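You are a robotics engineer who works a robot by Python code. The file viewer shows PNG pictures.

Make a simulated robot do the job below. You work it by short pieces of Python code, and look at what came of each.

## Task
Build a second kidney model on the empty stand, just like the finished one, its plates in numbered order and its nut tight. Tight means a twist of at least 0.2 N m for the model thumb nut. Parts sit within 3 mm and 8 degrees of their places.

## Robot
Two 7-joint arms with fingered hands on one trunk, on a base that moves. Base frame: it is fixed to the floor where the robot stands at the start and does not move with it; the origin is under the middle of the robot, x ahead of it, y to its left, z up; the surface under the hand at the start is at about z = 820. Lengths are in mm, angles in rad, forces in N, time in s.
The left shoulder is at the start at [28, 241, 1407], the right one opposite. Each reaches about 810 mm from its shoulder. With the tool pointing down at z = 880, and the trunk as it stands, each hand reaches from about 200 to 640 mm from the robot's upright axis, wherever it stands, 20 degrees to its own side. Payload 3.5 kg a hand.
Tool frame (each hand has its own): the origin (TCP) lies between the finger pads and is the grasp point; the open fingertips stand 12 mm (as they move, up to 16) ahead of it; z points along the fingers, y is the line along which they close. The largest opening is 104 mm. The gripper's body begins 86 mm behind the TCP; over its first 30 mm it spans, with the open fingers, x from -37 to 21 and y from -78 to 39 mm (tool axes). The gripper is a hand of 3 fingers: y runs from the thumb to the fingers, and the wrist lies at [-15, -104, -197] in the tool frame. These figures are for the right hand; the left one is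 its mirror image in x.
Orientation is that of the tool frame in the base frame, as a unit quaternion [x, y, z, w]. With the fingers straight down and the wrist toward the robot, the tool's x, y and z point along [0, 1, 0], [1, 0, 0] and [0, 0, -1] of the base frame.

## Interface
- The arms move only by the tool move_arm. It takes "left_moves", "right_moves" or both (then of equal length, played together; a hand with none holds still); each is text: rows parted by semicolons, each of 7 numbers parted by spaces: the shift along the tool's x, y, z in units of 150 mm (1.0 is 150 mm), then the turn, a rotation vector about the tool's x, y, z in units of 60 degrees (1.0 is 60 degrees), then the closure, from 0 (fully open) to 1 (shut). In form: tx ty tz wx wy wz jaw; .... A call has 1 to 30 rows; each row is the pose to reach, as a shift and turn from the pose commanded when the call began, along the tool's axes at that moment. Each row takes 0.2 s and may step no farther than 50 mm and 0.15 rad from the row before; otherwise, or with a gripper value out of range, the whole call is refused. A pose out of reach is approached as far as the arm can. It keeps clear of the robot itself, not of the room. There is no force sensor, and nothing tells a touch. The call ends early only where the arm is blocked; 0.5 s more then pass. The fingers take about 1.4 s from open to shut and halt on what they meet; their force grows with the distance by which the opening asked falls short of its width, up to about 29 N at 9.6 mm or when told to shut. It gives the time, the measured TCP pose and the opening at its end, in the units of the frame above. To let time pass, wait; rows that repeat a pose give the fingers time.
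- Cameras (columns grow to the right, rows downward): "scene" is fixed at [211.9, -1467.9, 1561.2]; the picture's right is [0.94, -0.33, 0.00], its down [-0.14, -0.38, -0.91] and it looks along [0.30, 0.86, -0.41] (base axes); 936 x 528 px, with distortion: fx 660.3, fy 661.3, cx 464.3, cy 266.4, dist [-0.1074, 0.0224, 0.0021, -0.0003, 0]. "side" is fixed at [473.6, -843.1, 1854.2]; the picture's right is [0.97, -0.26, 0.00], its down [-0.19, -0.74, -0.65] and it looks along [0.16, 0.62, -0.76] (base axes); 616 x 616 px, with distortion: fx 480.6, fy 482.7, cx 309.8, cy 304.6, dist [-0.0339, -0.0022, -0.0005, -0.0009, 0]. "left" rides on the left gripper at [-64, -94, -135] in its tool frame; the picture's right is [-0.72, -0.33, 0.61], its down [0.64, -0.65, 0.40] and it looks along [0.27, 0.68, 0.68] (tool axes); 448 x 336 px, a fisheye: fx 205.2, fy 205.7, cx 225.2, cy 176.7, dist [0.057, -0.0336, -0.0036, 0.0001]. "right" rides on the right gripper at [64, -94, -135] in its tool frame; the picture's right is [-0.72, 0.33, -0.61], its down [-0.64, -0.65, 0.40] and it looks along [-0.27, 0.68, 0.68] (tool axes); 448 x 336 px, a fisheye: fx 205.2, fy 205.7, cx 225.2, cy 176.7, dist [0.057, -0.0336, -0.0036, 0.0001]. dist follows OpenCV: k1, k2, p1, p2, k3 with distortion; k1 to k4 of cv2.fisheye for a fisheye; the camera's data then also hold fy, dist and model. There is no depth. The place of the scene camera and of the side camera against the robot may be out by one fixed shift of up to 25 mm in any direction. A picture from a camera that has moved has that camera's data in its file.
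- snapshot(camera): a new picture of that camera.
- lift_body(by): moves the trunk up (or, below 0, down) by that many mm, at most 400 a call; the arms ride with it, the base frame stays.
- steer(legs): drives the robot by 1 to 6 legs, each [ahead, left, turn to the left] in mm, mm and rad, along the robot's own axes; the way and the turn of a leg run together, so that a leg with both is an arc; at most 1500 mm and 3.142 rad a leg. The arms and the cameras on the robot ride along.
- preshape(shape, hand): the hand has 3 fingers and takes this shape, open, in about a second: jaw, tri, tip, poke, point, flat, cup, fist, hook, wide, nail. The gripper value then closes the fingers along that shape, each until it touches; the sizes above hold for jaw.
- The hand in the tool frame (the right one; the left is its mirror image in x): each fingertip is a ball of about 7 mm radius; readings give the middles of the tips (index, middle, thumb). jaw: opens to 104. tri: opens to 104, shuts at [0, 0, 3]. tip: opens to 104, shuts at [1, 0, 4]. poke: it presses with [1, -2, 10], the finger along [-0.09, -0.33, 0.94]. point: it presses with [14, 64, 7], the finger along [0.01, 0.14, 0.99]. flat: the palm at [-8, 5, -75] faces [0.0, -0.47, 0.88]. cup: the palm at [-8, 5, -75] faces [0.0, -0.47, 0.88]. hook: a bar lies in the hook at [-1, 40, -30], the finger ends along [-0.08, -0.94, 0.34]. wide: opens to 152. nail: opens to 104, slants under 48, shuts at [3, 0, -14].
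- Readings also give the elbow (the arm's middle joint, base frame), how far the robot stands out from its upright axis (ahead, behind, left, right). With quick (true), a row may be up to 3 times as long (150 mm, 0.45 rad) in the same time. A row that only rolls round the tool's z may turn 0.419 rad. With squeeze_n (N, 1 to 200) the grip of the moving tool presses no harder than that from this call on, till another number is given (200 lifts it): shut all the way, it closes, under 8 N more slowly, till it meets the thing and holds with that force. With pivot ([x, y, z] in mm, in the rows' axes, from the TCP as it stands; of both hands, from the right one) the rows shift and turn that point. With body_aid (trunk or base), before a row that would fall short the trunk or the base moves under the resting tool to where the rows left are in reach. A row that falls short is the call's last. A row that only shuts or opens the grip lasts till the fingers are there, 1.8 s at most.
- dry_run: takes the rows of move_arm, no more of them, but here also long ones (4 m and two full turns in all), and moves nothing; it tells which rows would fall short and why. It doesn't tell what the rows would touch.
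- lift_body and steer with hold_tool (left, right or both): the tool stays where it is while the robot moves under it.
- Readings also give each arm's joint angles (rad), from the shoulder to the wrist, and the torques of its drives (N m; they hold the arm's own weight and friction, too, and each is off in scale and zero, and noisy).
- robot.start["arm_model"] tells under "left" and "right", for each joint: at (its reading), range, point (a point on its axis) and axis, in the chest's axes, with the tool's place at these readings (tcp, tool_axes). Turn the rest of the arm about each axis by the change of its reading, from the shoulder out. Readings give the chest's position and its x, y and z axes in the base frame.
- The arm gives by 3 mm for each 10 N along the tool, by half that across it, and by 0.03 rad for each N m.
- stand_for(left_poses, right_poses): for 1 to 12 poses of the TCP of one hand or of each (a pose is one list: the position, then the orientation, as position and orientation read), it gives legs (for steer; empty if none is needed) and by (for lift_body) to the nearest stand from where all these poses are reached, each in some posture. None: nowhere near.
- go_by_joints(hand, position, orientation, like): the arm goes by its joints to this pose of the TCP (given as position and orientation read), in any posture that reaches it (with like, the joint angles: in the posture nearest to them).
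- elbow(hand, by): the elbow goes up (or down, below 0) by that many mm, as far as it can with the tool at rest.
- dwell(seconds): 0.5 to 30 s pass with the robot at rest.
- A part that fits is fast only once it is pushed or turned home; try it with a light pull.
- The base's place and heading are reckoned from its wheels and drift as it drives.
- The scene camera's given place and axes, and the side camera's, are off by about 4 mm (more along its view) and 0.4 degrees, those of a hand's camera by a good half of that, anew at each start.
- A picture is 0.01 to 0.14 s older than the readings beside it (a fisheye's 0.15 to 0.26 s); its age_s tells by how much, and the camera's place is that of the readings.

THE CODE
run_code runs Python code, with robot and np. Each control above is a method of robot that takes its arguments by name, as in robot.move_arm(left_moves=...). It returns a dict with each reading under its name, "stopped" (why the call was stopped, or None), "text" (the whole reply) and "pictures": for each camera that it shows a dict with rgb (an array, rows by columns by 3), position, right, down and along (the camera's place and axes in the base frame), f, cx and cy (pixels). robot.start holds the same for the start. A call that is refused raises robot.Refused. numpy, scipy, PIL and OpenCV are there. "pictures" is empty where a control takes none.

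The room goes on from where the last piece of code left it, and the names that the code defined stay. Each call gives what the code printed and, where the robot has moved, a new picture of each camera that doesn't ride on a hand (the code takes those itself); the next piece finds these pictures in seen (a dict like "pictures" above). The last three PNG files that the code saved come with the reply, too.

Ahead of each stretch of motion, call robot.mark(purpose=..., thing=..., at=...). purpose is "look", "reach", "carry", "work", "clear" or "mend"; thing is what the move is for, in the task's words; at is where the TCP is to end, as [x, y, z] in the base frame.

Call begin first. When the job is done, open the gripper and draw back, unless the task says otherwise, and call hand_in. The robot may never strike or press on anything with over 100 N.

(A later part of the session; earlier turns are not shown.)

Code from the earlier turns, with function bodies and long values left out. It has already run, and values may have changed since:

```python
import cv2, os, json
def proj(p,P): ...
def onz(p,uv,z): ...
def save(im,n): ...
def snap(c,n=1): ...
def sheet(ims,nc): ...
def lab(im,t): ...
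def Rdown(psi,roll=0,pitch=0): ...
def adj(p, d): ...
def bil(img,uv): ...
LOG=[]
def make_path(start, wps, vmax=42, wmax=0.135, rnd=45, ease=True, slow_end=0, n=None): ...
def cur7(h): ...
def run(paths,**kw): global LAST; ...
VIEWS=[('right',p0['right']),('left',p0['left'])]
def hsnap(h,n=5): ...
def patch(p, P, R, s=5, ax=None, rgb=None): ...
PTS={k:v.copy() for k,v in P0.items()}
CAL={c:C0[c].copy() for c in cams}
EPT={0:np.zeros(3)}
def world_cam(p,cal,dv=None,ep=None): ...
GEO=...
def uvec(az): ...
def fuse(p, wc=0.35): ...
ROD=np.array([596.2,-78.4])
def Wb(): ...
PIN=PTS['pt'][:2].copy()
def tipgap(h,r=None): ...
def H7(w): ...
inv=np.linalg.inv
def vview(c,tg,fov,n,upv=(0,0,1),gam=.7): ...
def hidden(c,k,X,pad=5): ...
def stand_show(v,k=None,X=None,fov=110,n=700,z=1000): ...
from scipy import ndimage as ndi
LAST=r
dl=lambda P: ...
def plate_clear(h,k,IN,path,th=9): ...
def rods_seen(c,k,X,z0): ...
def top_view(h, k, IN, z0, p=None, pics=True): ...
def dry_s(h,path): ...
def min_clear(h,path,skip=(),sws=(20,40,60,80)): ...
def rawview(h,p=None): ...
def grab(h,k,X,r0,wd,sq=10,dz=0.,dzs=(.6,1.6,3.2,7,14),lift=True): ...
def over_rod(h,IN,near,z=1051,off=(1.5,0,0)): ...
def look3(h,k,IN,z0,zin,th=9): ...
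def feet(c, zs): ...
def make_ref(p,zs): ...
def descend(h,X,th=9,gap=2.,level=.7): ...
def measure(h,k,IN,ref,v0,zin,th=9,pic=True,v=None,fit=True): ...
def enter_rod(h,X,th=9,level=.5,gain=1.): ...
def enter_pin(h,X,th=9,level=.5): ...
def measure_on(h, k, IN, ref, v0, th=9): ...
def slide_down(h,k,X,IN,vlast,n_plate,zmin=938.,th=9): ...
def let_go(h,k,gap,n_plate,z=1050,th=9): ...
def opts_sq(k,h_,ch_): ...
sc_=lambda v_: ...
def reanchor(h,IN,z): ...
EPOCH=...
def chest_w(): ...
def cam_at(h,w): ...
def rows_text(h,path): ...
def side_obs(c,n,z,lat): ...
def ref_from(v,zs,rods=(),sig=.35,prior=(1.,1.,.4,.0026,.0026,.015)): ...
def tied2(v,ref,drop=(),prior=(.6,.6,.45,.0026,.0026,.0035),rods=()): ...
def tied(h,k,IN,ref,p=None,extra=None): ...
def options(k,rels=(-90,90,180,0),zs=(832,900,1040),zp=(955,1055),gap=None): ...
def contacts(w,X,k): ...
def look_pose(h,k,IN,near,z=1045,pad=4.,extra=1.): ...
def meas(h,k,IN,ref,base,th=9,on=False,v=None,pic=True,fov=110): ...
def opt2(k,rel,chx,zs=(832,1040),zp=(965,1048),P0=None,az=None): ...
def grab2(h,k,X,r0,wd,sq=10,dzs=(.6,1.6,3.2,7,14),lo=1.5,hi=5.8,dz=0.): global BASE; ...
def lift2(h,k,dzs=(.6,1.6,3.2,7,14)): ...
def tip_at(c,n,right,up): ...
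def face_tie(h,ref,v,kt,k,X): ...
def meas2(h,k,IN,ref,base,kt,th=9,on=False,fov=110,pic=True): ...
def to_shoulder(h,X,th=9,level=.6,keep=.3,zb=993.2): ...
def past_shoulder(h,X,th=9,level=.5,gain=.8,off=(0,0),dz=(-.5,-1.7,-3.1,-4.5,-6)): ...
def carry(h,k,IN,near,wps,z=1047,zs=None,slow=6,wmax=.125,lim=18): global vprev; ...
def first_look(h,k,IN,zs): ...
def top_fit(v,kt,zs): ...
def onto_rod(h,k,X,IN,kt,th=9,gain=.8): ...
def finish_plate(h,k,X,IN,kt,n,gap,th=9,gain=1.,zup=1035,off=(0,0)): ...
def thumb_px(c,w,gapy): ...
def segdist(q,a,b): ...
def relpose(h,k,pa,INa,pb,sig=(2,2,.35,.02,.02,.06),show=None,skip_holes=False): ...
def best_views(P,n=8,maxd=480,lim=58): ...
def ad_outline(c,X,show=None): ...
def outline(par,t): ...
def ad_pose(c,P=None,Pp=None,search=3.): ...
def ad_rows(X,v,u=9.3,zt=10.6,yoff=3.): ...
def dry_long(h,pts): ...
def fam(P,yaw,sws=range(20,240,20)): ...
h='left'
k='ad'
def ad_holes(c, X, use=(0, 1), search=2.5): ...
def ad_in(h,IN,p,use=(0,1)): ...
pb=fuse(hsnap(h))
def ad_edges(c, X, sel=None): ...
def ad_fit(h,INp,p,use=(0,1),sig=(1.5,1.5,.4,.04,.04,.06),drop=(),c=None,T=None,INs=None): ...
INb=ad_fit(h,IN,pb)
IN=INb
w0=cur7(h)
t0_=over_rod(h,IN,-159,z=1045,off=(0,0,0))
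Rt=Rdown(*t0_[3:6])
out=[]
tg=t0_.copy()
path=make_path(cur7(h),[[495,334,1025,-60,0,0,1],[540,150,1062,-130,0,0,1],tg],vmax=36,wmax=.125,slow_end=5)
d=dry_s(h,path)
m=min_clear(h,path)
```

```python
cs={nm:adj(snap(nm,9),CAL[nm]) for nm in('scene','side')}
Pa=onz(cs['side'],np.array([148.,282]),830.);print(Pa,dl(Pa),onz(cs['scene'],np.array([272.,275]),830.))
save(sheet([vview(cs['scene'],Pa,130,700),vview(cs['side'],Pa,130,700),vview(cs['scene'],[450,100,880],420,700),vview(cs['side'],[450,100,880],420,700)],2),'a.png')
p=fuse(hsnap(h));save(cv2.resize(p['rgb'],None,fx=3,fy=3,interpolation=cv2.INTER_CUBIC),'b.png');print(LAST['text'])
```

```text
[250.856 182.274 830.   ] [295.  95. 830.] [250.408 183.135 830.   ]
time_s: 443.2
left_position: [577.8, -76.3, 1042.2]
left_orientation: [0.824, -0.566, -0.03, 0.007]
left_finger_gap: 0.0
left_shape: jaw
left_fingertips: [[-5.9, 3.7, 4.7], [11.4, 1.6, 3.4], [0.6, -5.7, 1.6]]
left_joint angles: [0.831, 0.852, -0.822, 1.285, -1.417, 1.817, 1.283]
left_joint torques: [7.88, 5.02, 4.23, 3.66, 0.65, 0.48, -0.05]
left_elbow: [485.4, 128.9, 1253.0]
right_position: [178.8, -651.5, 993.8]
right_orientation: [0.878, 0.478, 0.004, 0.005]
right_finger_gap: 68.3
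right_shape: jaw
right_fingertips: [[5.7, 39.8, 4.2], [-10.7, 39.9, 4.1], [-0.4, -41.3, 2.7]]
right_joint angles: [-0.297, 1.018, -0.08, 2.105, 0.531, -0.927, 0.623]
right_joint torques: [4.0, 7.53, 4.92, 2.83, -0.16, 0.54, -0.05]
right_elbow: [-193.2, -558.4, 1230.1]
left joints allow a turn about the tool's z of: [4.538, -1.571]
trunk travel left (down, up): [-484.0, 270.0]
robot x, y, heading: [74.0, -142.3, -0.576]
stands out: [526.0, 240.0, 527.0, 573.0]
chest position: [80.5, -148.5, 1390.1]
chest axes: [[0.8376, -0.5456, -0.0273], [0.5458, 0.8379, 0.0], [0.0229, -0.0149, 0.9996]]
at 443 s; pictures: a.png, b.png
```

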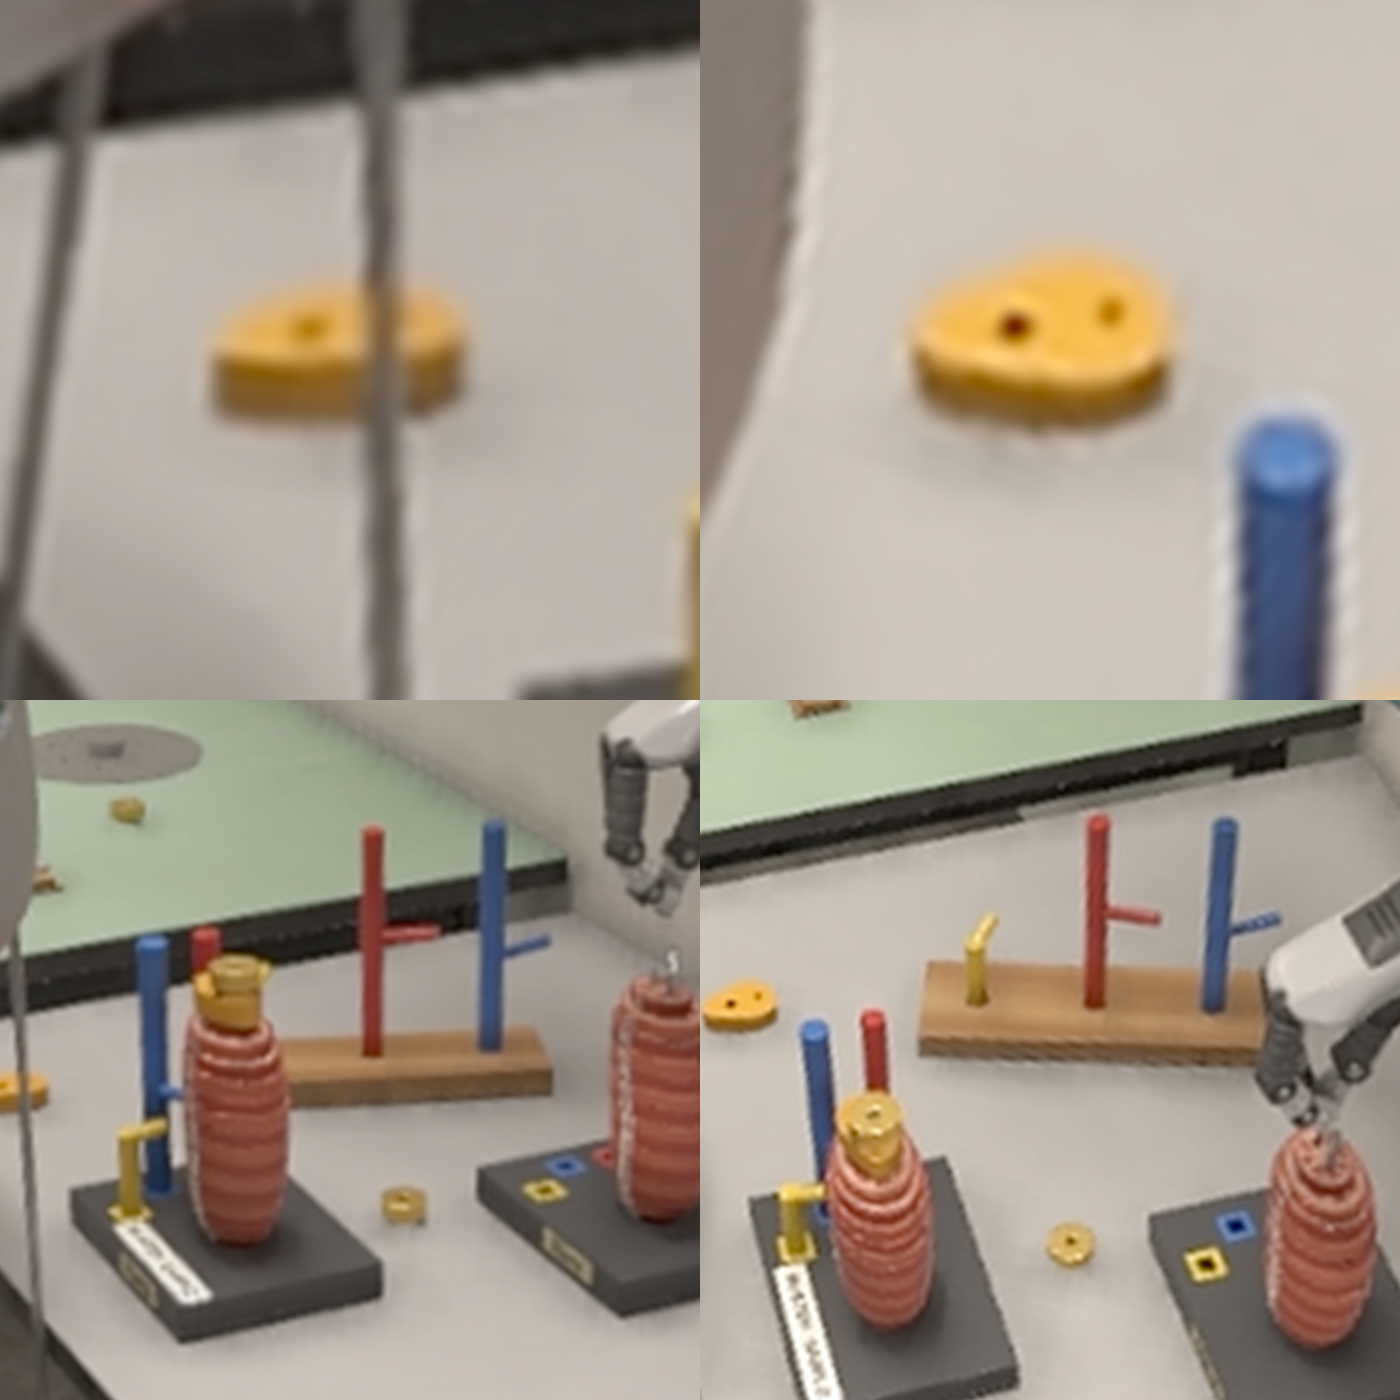

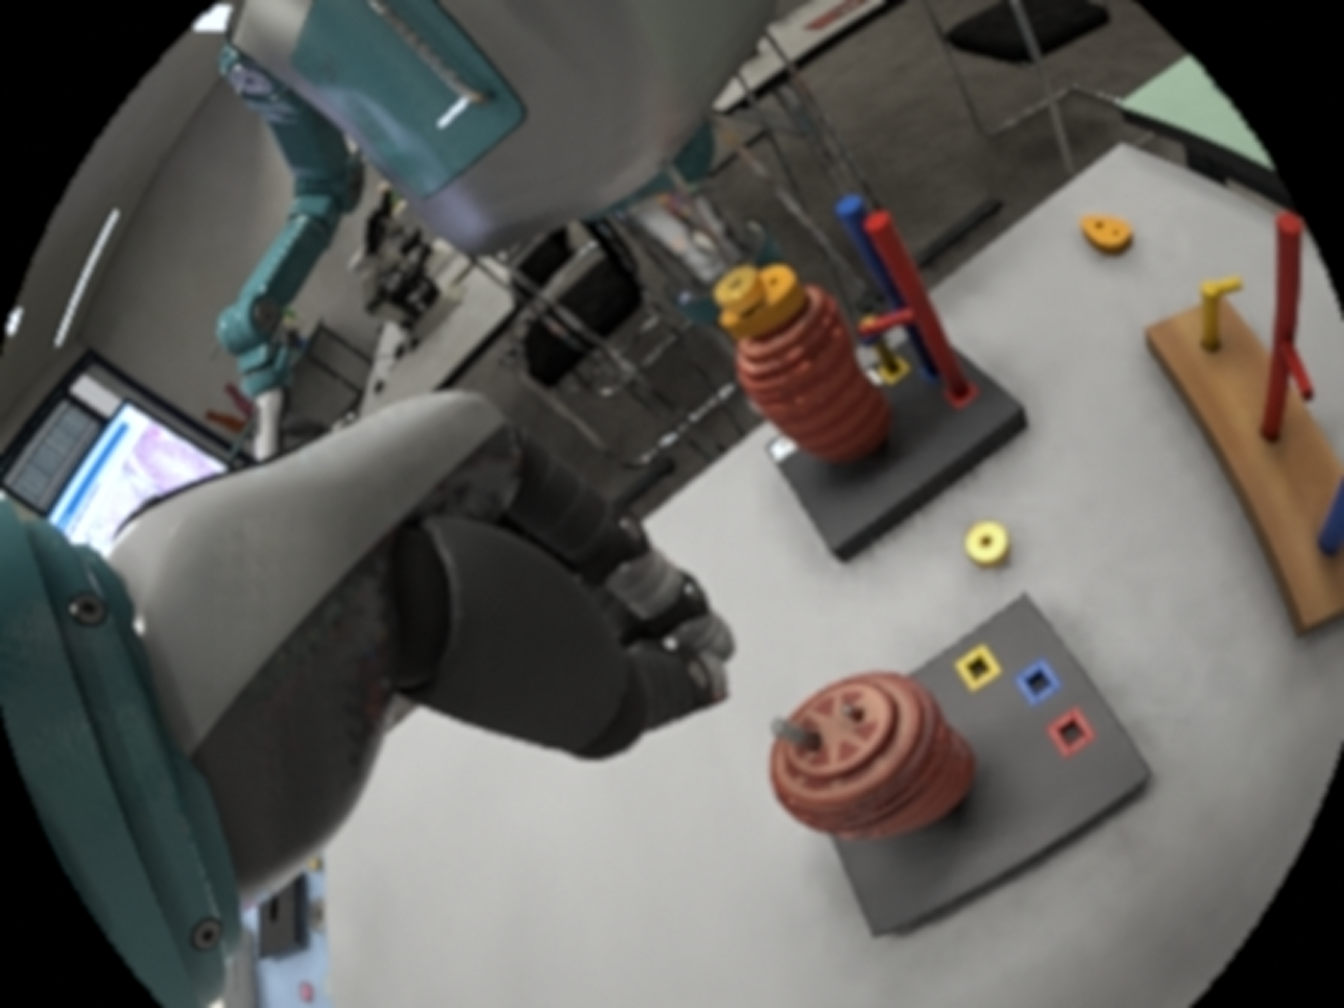

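```python
last={'left':None,'right':None}
for i,(cm,r_) in enumerate(LOG):
    for h_ in('left','right'):
        t=np.array(r_[h_+'_fingertips']);g=t[:2,1].mean()-t[2,1]-14;op=r_[h_+'_finger_gap']
        if abs(g-op)>1.8 and (last[h_] is None or np.abs(t-last[h_]).max()>.55):
            print(i,'%.0f'%r_['time_s'],h_[0],'z%.0f'%r_[h_+'_position'][2],'gap %.1f op %.1f'%(g,op),t.tolist());last[h_]=t
print(GEO)
```

```text
]]
17 40 l z856 gap 50.5 op 48.6 [[-5.7, 30.8, 4.1], [10.5, 30.8, 4.3], [-0.5, -33.7, 3.1]]
19 42 l z857 gap 33.0 op 27.6 [[-5.9, 17.2, 3.6], [11.3, 18.1, 4.4], [0.4, -29.3, 3.6]]
20 44 l z882 gap 31.6 op 27.2 [[-5.9, 17.2, 3.6], [11.3, 18.1, 4.4], [-0.2, -28.0, 2.7]]
21 48 l z1158 gap 32.2 op 29.0 [[-5.0, 18.4, 4.7], [11.3, 18.1, 4.4], [-0.2, -28.0, 2.7]]
21 48 r z1131 gap 71.2 op 73.4 [[6.3, 41.7, 4.2], [-10.8, 43.3, 4.3], [-0.3, -42.7, 2.6]]
24 58 r z1119 gap 46.7 op 44.4 [[6.4, 28.6, 3.6], [-10.6, 26.2, 3.8], [-0.2, -33.3, 2.8]]
27 65 r z940 gap 46.7 op 43.5 [[6.4, 28.6, 3.6], [-10.9, 26.2, 3.0], [-0.2, -33.3, 2.8]]
28 70 r z856 gap 80.0 op 81.9 [[6.1, 46.5, 4.2], [-11.3, 46.5, 3.9], [-0.2, -47.5, 3.1]]
31 73 l z833 gap 57.4 op 55.4 [[-6.1, 29.1, 3.8], [11.4, 32.9, 4.2], [0.2, -40.4, 3.2]]
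35 80 l z832 gap 38.5 op 36.2 [[-6.7, 21.2, 3.5], [11.3, 22.2, 3.8], [-0.5, -30.8, 2.9]]
40 92 l z843 gap 55.8 op 53.5 [[-5.8, 32.4, 3.4], [10.5, 32.9, 4.5], [0.6, -37.2, 3.5]]
42 99 l z943 gap 35.8 op 33.8 [[-6.1, 24.8, 5.1], [11.0, 21.9, 4.5], [-0.7, -26.4, 3.1]]
44 101 l z1002 gap 87.4 op 85.2 [[-6.5, 50.0, 3.6], [10.8, 49.3, 3.5], [-0.1, -51.8, 2.8]]
47 104 l z995 gap 54.9 op 53.0 [[-5.7, 29.7, 3.8], [12.1, 29.6, 3.7], [-0.1, -39.3, 3.4]]
48 106 l z1001 gap 54.0 op 52.0 [[-5.7, 29.7, 3.8], [11.8, 27.7, 4.2], [-0.1, -39.3, 3.4]]
49 107 l z996 gap 54.9 op 51.1 [[-6.6, 30.0, 3.5], [11.4, 28.0, 4.0], [0.1, -39.9, 3.3]]
52 112 l z1054 gap 77.8 op 80.8 [[-5.2, 46.0, 4.0], [11.3, 46.0, 3.6], [-0.1, -45.8, 3.5]]
54 116 r z832 gap 68.0 op 65.5 [[6.3, 38.9, 4.6], [-11.3, 37.8, 3.3], [0.0, -43.7, 2.6]]
55 117 r z832 gap 61.6 op 58.9 [[5.6, 33.9, 4.1], [-10.7, 34.0, 3.9], [0.9, -41.6, 2.8]]
56 118 r z842 gap 60.6 op 58.2 [[5.9, 34.7, 3.9], [-10.7, 34.0, 3.9], [-0.3, -40.2, 2.9]]
62 131 l z831 gap 81.2 op 83.2 [[-6.4, 47.0, 4.1], [11.0, 47.5, 4.0], [-0.1, -47.9, 3.2]]
63 132 l z832 gap 64.2 op 68.5 [[-6.6, 38.7, 3.8], [10.7, 39.6, 4.3], [0.2, -39.1, 4.0]]
67 140 l z994 gap 61.7 op 63.5 [[-6.1, 37.3, 4.0], [10.5, 36.9, 3.5], [0.0, -38.6, 2.3]]
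83 179 r z1021 gap -5.3 op 0.1 [[5.8, 3.1, 4.2], [-11.4, 3.3, 3.0], [-0.9, -5.5, 2.1]]
84 186 r z1063 gap 44.8 op 38.4 [[6.2, 28.8, 4.3], [-10.5, 29.3, 4.2], [0.0, -29.7, 2.6]]
85 192 r z928 gap 50.3 op 47.8 [[5.7, 31.8, 3.8], [-11.6, 31.8, 5.2], [0.3, -32.5, 2.6]]
92 214 r z863 gap 87.2 op 90.1 [[6.0, 49.5, 3.8], [-10.9, 50.2, 4.1], [-0.5, -51.4, 2.7]]
96 223 l z845 gap 47.6 op 45.6 [[-5.4, 27.5, 4.0], [11.9, 28.1, 4.4], [-0.6, -33.8, 3.6]]
100 231 l z994 gap 47.5 op 45.2 [[-5.8, 29.1, 2.6], [11.9, 28.1, 4.4], [-1.1, -32.9, 3.4]]
101 232 l z996 gap 46.7 op 43.8 [[-5.7, 28.1, 5.2], [9.9, 28.5, 4.5], [-0.4, -32.4, 3.8]]
109 249 l z844 gap 48.1 op 44.7 [[-6.8, 27.3, 4.2], [11.2, 27.0, 3.2], [-0.5, -35.0, 2.4]]
110 255 l z1057 gap 48.1 op 44.2 [[-4.4, 27.8, 3.8], [11.2, 27.0, 3.2], [-0.2, -34.7, 3.1]]
111 256 l z1021 gap 48.2 op 44.2 [[-4.4, 27.8, 3.8], [11.2, 27.0, 3.2], [0.7, -34.8, 3.5]]
112 258 l z1012 gap 48.0 op 44.2 [[-6.9, 26.7, 3.9], [11.2, 27.0, 3.2], [-0.4, -35.1, 3.3]]
113 259 l z1000 gap 47.6 op 44.9 [[-6.9, 26.7, 3.9], [9.4, 26.4, 3.4], [-0.4, -35.1, 3.3]]
114 260 l z1002 gap 48.3 op 44.9 [[-6.9, 26.7, 3.9], [10.0, 27.7, 4.5], [-0.4, -35.1, 3.3]]
116 262 l z993 gap 48.8 op 44.1 [[-5.9, 28.6, 4.0], [12.4, 26.9, 3.6], [-0.1, -35.0, 3.1]]
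120 276 l z832 gap 65.7 op 63.8 [[-5.8, 39.0, 4.5], [11.6, 39.4, 3.8], [0.0, -40.5, 3.2]]
124 279 l z844 gap 48.8 op 46.3 [[-5.9, 29.0, 4.0], [11.1, 28.7, 4.7], [0.4, -33.9, 2.9]]
125 284 l z1058 gap 48.9 op 45.7 [[-5.9, 29.0, 4.0], [11.1, 28.7, 4.7], [1.1, -34.0, 3.3]]
127 287 l z1012 gap 48.6 op 46.6 [[-5.9, 29.0, 4.0], [10.9, 28.2, 3.3], [0.2, -34.0, 2.9]]
128 289 l z997 gap 49.3 op 46.6 [[-5.9, 29.0, 4.0], [10.4, 29.6, 3.4], [0.2, -34.0, 2.9]]
135 300 l z845 gap 50.7 op 46.8 [[-6.3, 30.4, 4.3], [10.8, 29.4, 3.4], [-0.3, -34.8, 2.8]]
136 306 l z1052 gap 48.8 op 45.7 [[-6.5, 28.6, 4.3], [11.0, 27.5, 4.1], [-0.3, -34.8, 2.8]]
138 309 l z1013 gap 48.4 op 45.7 [[-5.2, 28.9, 4.6], [10.9, 28.1, 3.3], [-1.4, -33.9, 2.7]]
140 312 l z939 gap 48.7 op 46.0 [[-6.2, 28.9, 3.9], [10.9, 28.1, 3.3], [-1.2, -34.2, 3.1]]
141 314 l z1035 gap 71.3 op 68.3 [[-6.2, 41.2, 3.6], [10.2, 41.9, 3.7], [-0.5, -43.8, 3.4]]
154 334 l z944 gap 67.2 op 65.4 [[-6.4, 39.9, 3.7], [11.1, 40.0, 4.6], [0.4, -41.3, 3.7]]
155 336 l z1034 gap 87.1 op 85.0 [[-6.2, 49.8, 4.0], [11.7, 50.4, 4.4], [-1.2, -51.0, 3.2]]
159 344 l z845 gap 47.0 op 43.4 [[-6.4, 25.6, 3.5], [12.0, 25.8, 4.2], [-0.1, -35.3, 3.2]]
160 347 l z1051 gap 47.0 op 43.6 [[-6.4, 25.6, 3.5], [10.5, 25.8, 3.9], [-0.1, -35.3, 3.2]]
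162 350 l z1014 gap 46.7 op 42.5 [[-5.5, 25.0, 4.2], [10.5, 25.8, 3.9], [-0.1, -35.3, 3.2]]
165 354 l z955 gap 43.8 op 40.5 [[-5.2, 24.2, 3.9], [11.1, 25.4, 3.1], [0.9, -33.0, 3.4]]
169 362 l z831 gap 47.4 op 44.6 [[-6.2, 26.9, 5.6], [11.2, 25.7, 3.5], [0.0, -35.1, 2.1]]
170 364 l z843 gap 44.5 op 39.5 [[-6.1, 23.9, 3.5], [10.9, 24.2, 3.9], [-0.2, -34.5, 3.2]]
171 369 l z1048 gap 43.0 op 39.2 [[-6.1, 23.9, 3.5], [10.9, 24.2, 3.9], [1.3, -33.0, 3.1]]
172 370 l z1021 gap 43.5 op 39.2 [[-6.1, 23.9, 3.5], [10.9, 24.2, 3.9], [0.0, -33.5, 3.9]]
180 385 l z832 gap 45.5 op 43.1 [[-6.1, 26.7, 4.6], [11.1, 26.0, 4.5], [-0.1, -33.1, 2.2]]
181 388 l z844 gap 37.4 op 32.9 [[-7.3, 19.9, 3.8], [10.8, 20.2, 3.9], [1.4, -31.4, 3.6]]
182 391 l z1047 gap 37.6 op 32.2 [[-7.3, 19.9, 3.8], [10.8, 20.2, 3.9], [0.0, -31.6, 2.6]]
191 404 l z832 gap 31.5 op 29.5 [[-6.4, 19.9, 4.0], [11.2, 20.4, 3.6], [0.4, -25.3, 3.4]]
196 418 l z1013 gap 25.7 op 21.5 [[-5.7, 15.7, 3.1], [10.5, 17.1, 3.5], [1.4, -23.3, 3.2]]
197 419 l z1004 gap 25.6 op 21.4 [[-5.7, 15.7, 3.1], [10.5, 17.1, 3.5], [0.4, -23.2, 2.2]]
198 421 l z997 gap 25.0 op 21.4 [[-5.7, 15.7, 3.1], [11.1, 15.8, 3.9], [0.4, -23.2, 2.2]]
200 424 l z1036 gap 43.2 op 40.1 [[-5.7, 28.1, 3.8], [11.2, 28.6, 4.2], [0.3, -28.8, 2.7]]
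201 432 l z859 gap 48.0 op 45.4 [[-5.9, 30.9, 4.7], [10.8, 30.8, 4.4], [-0.1, -31.1, 3.4]]
203 435 l z832 gap 36.2 op 31.9 [[-5.2, 20.0, 3.9], [10.8, 20.5, 4.3], [-0.2, -30.0, 4.3]]
204 437 l z843 gap 28.0 op 21.3 [[-6.9, 16.1, 4.5], [11.5, 14.2, 4.1], [0.7, -26.9, 2.9]]
205 443 l z1042 gap -5.6 op 0.0 [[-5.9, 3.7, 4.7], [11.4, 1.6, 3.4], [0.6, -5.7, 1.6]]
{'L': (35.5, 24.5, 9.0, 0), 'F': (51.6, 37.8, 7.1, 0), 'M': (np.float64(59.736015717926506), np.float64(41.8517022107583), np.float64(4.821805815963707), np.float64(0.0)), 'J': (np.float64(66.64574974250813), np.float64(45.79321416840712), np.float64(4.718039979775176), np.float64(0.0)), 'N': (np.float64(68.75513041810507), np.float64(47.51113039116562), np.float64(3.1370220344217707), np.float64(2.3050371162017194)), 'K': (np.float64(72.22995793008285), np.float64(50.60480700187352), np.float64(2.134167032135437), np.float64(5.697490358911401)), 'A': (72.0777595131652, 50.85548585301528, 1.7103498342821326, 8.064953542881149), 'E': (np.float64(74.69369177389697), np.float64(53.13927453318565), np.float64(1.0873119934315942), np.float64(8.089884659890364)), 'O': (np.float64(74.66986192501834), np.float64(53.0252621324901), np.float64(1.2832777282815613), np.float64(9.427538928439693)), 'I': (np.float64(74.96346435611507), np.float64(52.32127076957927), np.float64(2.1836228509539857), np.float64(5.871501212207904)), 'C': (np.float64(71.59374403806315), np.float64(51.295195104162445), np.float64(1.6929377607294964), np.float64(0.0)), 'B': (np.float64(71.68019306958497), np.float64(51.44935499233344), np.float64(4.027752261297099), np.float64(0.0)), 'D': (np.float64(67.66212363176098), np.float64(48.4166315175782), np.float64(5.027977168603368), np.float64(0.0)), 'H': (np.float64(59.302237325109814), np.float64(43.19231533674668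), np.float64(7.2402557232985805), np.float64(0.0)), 'G': (np.float64(41.59304768612505), np.float64(30.127353681855904), np.float64(8.764792164519198), np.float64(0.0)), 'Fu': (np.float64(51.60147819480927), np.float64(37.81806205988952), np.float64(7.770167150427728), np.float64(0.0)), 'ad': (48.8, 35.0, 4.85, -0.4)}
at 443 s; pictures: none, as the robot has not moved
```

```python
ims=[]
for P in(PTS['fu'],PTS['F'],PTS['ad']):
    bv=best_views(P,maxd=330)
    print([(int(b[0]),b[1],b[2]) for b in bv])
bvf=[b for b in best_views(PTS['fu'],maxd=260) if b[1]<60]
for b in bvf[:8]: ims.append(lab(vview(b[3],PTS['fu']+[0,8,0],70,450),str(b[1])))
save(sheet(ims,4),'a.png')
ims=[lab(vview(b[3],PTS['ad']+[0,-5,-4],70,450),str(b[1])) for b in best_views(PTS['ad'],maxd=420)[:16]];save(sheet(ims,4),'b.png')
```

```text
[(107, 184, 'left'), (108, 185, 'left'), (108, 186, 'left'), (121, 188, 'left'), (121, 187, 'left'), (123, 236, 'left'), (123, 237, 'left'), (130, 183, 'left'), (134, 238, 'left'), (134, 239, 'left'), (143, 235, 'left'), (153, 212, 'left'), (154, 213, 'left'), (162, 214, 'left'), (162, 215, 'left'), (169, 211, 'left'), (170, 20, 'left'), (171, 21, 'left'), (172, 22, 'left'), (187, 19, 'left'), (191, 23, 'left'), (214, 141, 'left'), (223, 170, 'left'), (228, 155, 'left'), (231, 93, 'left'), (234, 74, 'left'), (235, 56, 'left'), (235, 57, 'left'), (237, 197, 'left'), (248, 221, 'left'), (252, 9, 'right'), (258, 140, 'left'), (261, 161, 'left'), (261, 160, 'left'), (261, 162, 'left'), (262, 159, 'left'), (265, 245, 'left'), (265, 163, 'left'), (266, 164, 'left'), (268, 139, 'left'), (269, 8, 'right'), (271, 158, 'left'), (271, 138, 'left'), (274, 169, 'left'), (277, 136, 'left'), (277, 137, 'left'), (279, 220, 'left'), (280, 72, 'left'), (280, 71, 'left'), (280, 154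, 'left'), (280, 244, 'left'), (281, 168, 'left'), (282, 151, 'left'), (283, 181, 'left'), (283, 92, 'left'), (284, 196, 'left'), (284, 153, 'left'), (285, 219, 'left'), (286, 69, 'left'), (286, 243, 'left'), (287, 152, 'left'), (288, 195, 'left'), (289, 192, 'left'), (291, 67, 'left'), (291, 193, 'left'), (291, 41, 'right'), (291, 194, 'left'), (292, 59, 'left'), (293, 150, 'left'), (293, 84, 'right'), (295, 99, 'right'), (297, 135, 'left'), (297, 65, 'left'), (297, 218, 'left'), (297, 63, 'left'), (297, 209, 'left'), (297, 167, 'left'), (297, 61, 'left'), (298, 242, 'left'), (300, 91, 'left'), (302, 149, 'left'), (302, 191, 'left'), (304, 241, 'left'), (304, 166, 'left'), (304, 217, 'left'), (308, 134, 'left'), (308, 157, 'left'), (308, 233, 'left'), (308, 190, 'left'), (311, 89, 'left'), (315, 7, 'right'), (315, 55, 'left'), (319, 246, 'left'), (319, 222, 'left'), (320, 6, 'right'), (323, 255, 'left'), (323, 256, 'left'), (324, 198, 'left'), (324, 240, 'left'), (328, 232, 'left'), (329, 180, 'left'), (329, 216, 'left')]
[(171, 14, 'left'), (188, 13, 'left'), (276, 248, 'left'), (277, 249, 'left'), (283, 250, 'left'), (283, 251, 'left'), (283, 252, 'left'), (283, 253, 'left'), (283, 254, 'left'), (292, 247, 'left'), (298, 45, 'left'), (298, 44, 'left'), (302, 12, 'left'), (310, 42, 'left'), (313, 47, 'left'), (313, 46, 'left'), (326, 53, 'left')]
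[(158, 14, 'left'), (173, 248, 'left'), (173, 249, 'left'), (174, 13, 'left'), (182, 250, 'left'), (182, 251, 'left'), (182, 252, 'left'), (182, 253, 'left'), (182, 254, 'left'), (196, 247, 'left'), (206, 45, 'left'), (207, 44, 'left'), (223, 53, 'left'), (224, 42, 'left'), (226, 47, 'left'), (227, 46, 'left'), (229, 54, 'left'), (234, 52, 'left'), (243, 49, 'left'), (243, 48, 'left'), (243, 50, 'left'), (246, 51, 'left'), (270, 12, 'left')]
at 443 s; pictures: a.png, b.png
```

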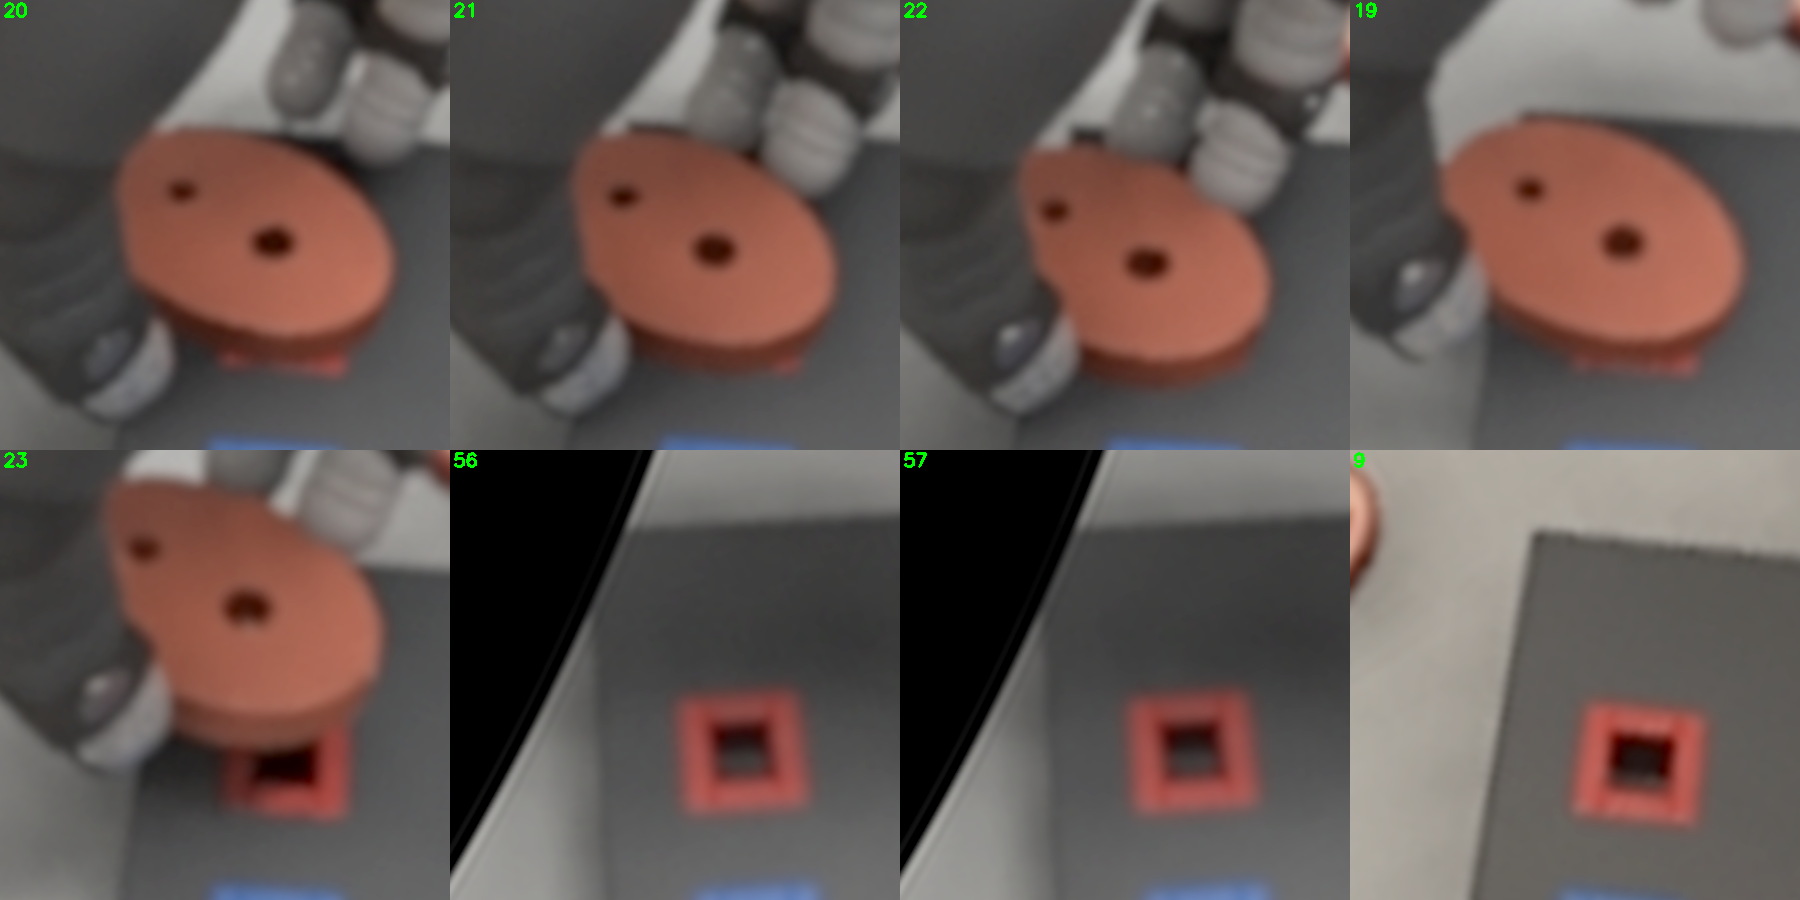

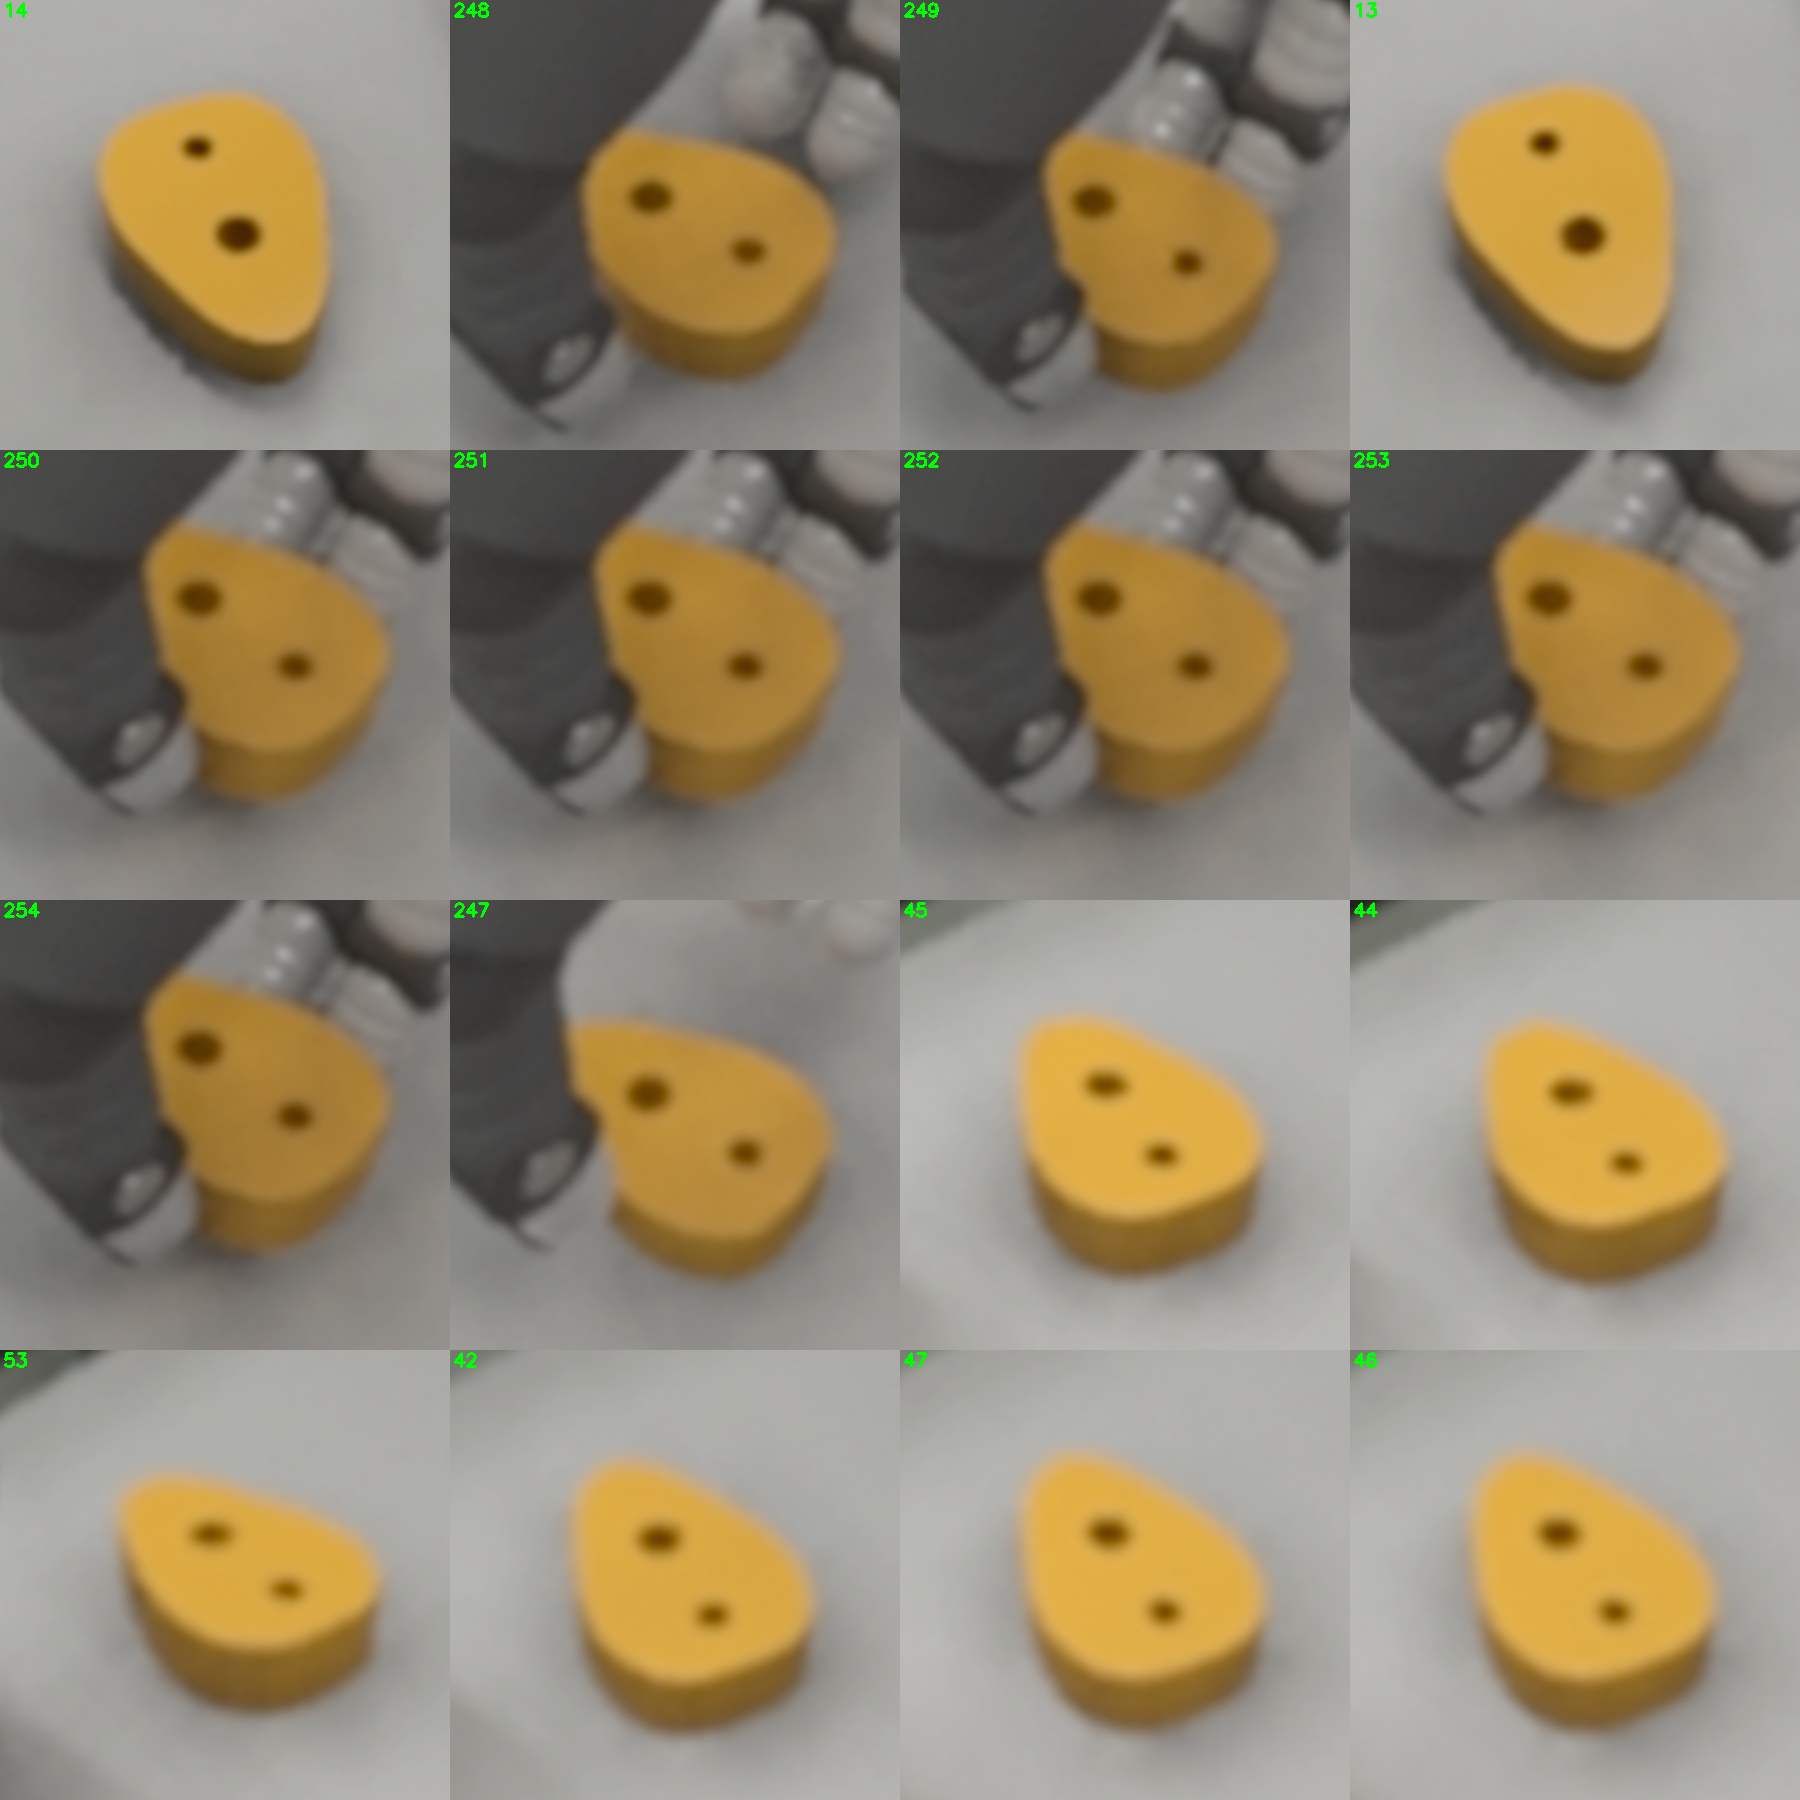

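```python
def wc(i): h_,p=VIEWS[i];return world_cam(p,CAL[h_],None,EPT[p['epoch']])
def polar(c,X,cen=(7.,0),angs=np.arange(0,360,5.)):
    # radius of the top face's rim round a point on the hole axis
    I=c['rgb'].astype(np.float32);out=[];cam=(inv(X)@np.r_[c['position'],1])[:3];rr=np.arange(9,34,.1)
    g=outline((0,0,0,24.4,17.5,4.85,-.4),np.linspace(0,6.283,720))-cen;ga=np.degrees(np.arctan2(g[:,1],g[:,0]))%360;gr=np.hypot(*g.T);o=ga.argsort()
    for a in angs:
        d=uvec(a)[:2];r0_=np.interp(a,ga[o],gr[o],period=360);P=(np.c_[np.array(cen)+rr[:,None]*d,0*rr,0*rr+1]@X.T)[:,:3];pr=bil(I,proj(c,P))
        ins=pr[(rr>r0_-5.5)&(rr<r0_-3.5)].mean(0);ou=pr[(rr>r0_+2.5)&(rr<r0_+3.5)].mean(0);f=(pr-ou)@(ins-ou)/((ins-ou)@(ins-ou));m=(rr>r0_-3.5)&(rr<r0_+2.5);out.append(r0_-3.5+np.clip(f[m],0,1).sum()*.1)
    return np.array(out)
angs=np.arange(0,360,5.);ims=[];PR={}
for i in(13,14,12,42,47,45):
    c=wc(i);Xo=ad_pose(c,search=4.);pr=polar(c,Xo);PR[i]=pr;print(i,'r(+a)-r(-a) a=15..165:',(pr[3:34:3]-pr[::-1][2:33:3]).round(1))
    im,U,V,_=patch(c,(Xo@[5,0,0,1])[:3],32,9,Xo[:3,:2].T);im=np.clip(im[::-1],0,255).astype(np.uint8).copy();cv2.line(im,(0,288),(576,288),(0,0,255),1);ims.append(im)
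save(sheet(ims,3),'a.png')
```

```text
ad [502.9  335.35 833.7 ] spacing 18.17 az -88.9
13 r(+a)-r(-a) a=15..165: [0.1 0.4 0.3 0.2 0.2 0.2 0.4 0.6 0.6 0.7 0.5]
ad [502.35 335.83 833.7 ] spacing 18.08 az -89.1
14 r(+a)-r(-a) a=15..165: [0.1 0.2 0.3 0.3 0.4 0.3 0.4 0.5 0.5 0.4 0.4]
ad [502.62 335.7  833.7 ] spacing 18.08 az -89.0
12 r(+a)-r(-a) a=15..165: [ 0.2  0.  -0.1  0.1 -0.  -0.1 -0.5 -0.4 -0.1  0.4  0.2]
ad [502.2  335.22 833.7 ] spacing 17.92 az -89.0
42 r(+a)-r(-a) a=15..165: [-0.  -0.5 -0.5 -0.4 -0.5 -0.3 -0.1 -0.2 -0.2 -0.4 -0. ]
ad [502.71 336.39 833.7 ] spacing 18.37 az -89.3
47 r(+a)-r(-a) a=15..165: [ 0.1 -0.4 -0.5 -0.1 -0.6 -0.5 -0.3 -0.2 -0.3 -0.3 -0.1]
ad [502.19 336.36 833.7 ] spacing 18.21 az -89.1
45 r(+a)-r(-a) a=15..165: [-0.1 -0.4 -0.5 -0.5 -0.4 -0.3 -0.1 -0.1 -0.2 -0.2 -0.5]
at 443 s; pictures: a.png
```

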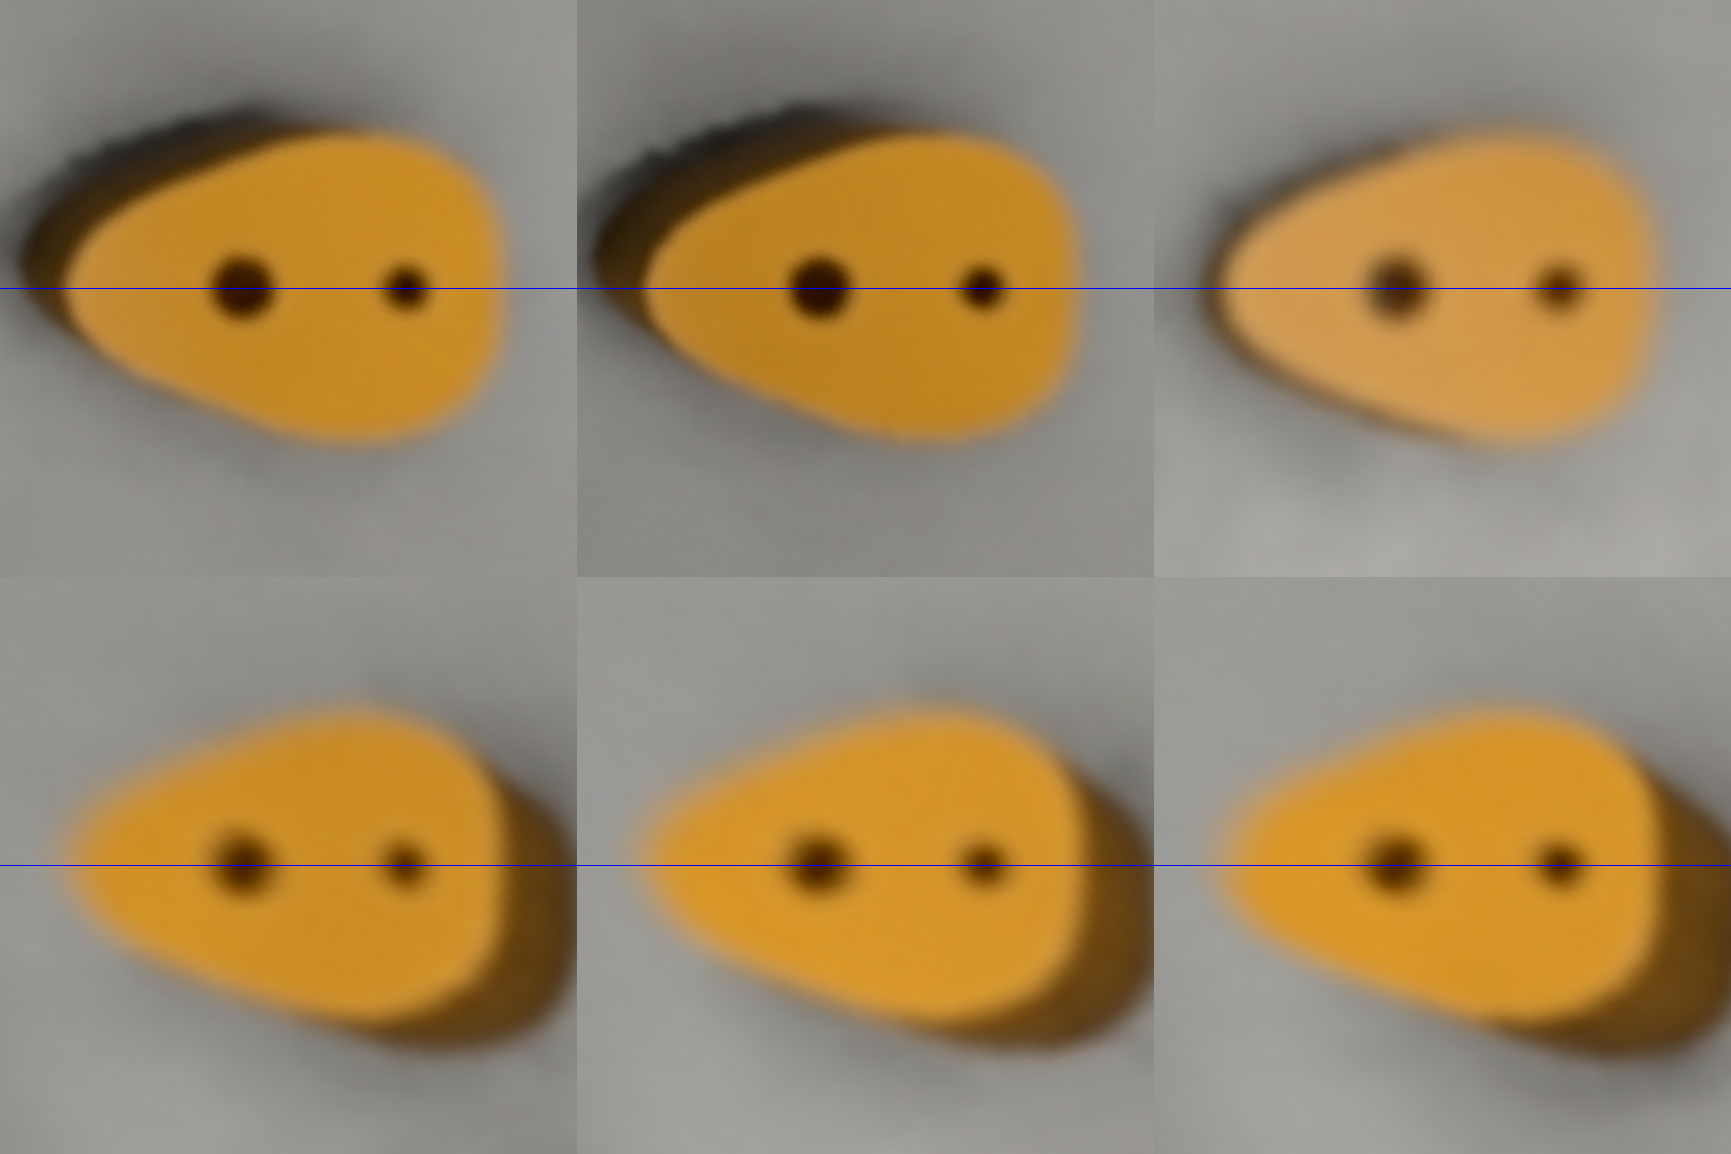

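```python
def face_tex(c,Xo,s=6,hp=5.):
    im,U,V,_=patch(c,(Xo@[5,0,0,1])[:3],28,s,Xo[:3,:2].T);U=U+5
    o=outline((0,0,0,24.4-2.5,17.5-2.5,4.85,-.4),np.linspace(0,6.283,200));m=np.zeros(U.shape,np.uint8);cv2.fillPoly(m,[np.round((o-[U.min(),V.min()])*s).astype(np.int32)],1)
    m=(m>0)&(np.hypot(U,V)>6)&(np.hypot(U-18,V)>4.8)&ndi.binary_erosion(im[...,0]>1.6*im[...,2]+20,iterations=2*s);g=np.log(im[...,0]+im[...,1]*1.5+1);mf=m.astype(np.float32)
    sm=lambda sg:ndi.gaussian_filter(g*mf,sg*s)/(ndi.gaussian_filter(mf,sg*s)+1e-6)
    B=np.stack([U*0+1,U,V,U*U,V*V,U*V],-1);g=g-B@np.linalg.lstsq(B[m],g[m],rcond=None)[0];t=(sm(.7)-sm(hp))*mf
    return t,m
def tshow(t,m,g=9000): return np.repeat((np.clip(128+t*g,0,255)*m).astype(np.uint8)[::-1,:,None],3,2).copy()
TX={}
for i in(13,14,247,248,42,47,45):
    c=wc(i);Xo=ad_pose(c,search=4.);TX[i]=face_tex(c,Xo)
TX[250]=face_tex(wc(250),Wb()@VIEWS[250][1]['tool']@INb)
save(sheet([lab(tshow(*TX[i]),str(i)) for i in TX],4),'a.png')
for i in TX: print(i,[round(np.corrcoef(TX[i][0][TX[i][1]&TX[j][1]],TX[j][0][TX[i][1]&TX[j][1]])[0,1],2) for j in TX],'sd %.4f'%TX[i][0][TX[i][1]].std())
```

```text
ad [502.9  335.35 833.7 ] spacing 18.17 az -88.9
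ad [502.35 335.83 833.7 ] spacing 18.08 az -89.1
ad [502.49 335.77 833.7 ] spacing 18.30 az -88.9
ad [502.14 334.95 833.7 ] spacing 18.06 az -89.0
ad [502.2  335.22 833.7 ] spacing 17.92 az -89.0
ad [502.71 336.39 833.7 ] spacing 18.37 az -89.3
ad [502.19 336.36 833.7 ] spacing 18.21 az -89.1
13 [np.float64(1.0), np.float64(0.33), np.float64(-0.01), np.float64(-0.07), np.float64(-0.37), np.float64(-0.19), np.float64(-0.32), np.float64(-0.14)] sd 0.0028
14 [np.float64(0.33), np.float64(1.0), np.float64(0.02), np.float64(-0.16), np.float64(-0.25), np.float64(-0.11), np.float64(-0.16), np.float64(-0.19)] sd 0.0028
247 [np.float64(-0.01), np.float64(0.02), np.float64(1.0), np.float64(0.22), np.float64(0.07), np.float64(0.08), np.float64(0.21), np.float64(0.21)] sd 0.0150
248 [np.float64(-0.07), np.float64(-0.16), np.float64(0.22), np.float64(1.0), np.float64(0.29), np.float64(0.33), np.float64(0.35), np.float64(0.52)] sd 0.0134
42 [np.float64(-0.37), np.float64(-0.25), np.float64(0.07), np.float64(0.29), np.float64(1.0), np.float64(0.42), np.float64(0.53), np.float64(0.22)] sd 0.0037
47 [np.float64(-0.19), np.float64(-0.11), np.float64(0.08), np.float64(0.33), np.float64(0.42), np.float64(1.0), np.float64(0.39), np.float64(0.29)] sd 0.0029
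45 [np.float64(-0.32), np.float64(-0.16), np.float64(0.21), np.float64(0.35), np.float64(0.53), np.float64(0.39), np.float64(1.0), np.float64(0.36)] sd 0.0034
250 [np.float64(-0.14), np.float64(-0.19), np.float64(0.21), np.float64(0.52), np.float64(0.22), np.float64(0.29), np.float64(0.36), np.float64(1.0)] sd 0.0164
at 443 s; pictures: a.png
```

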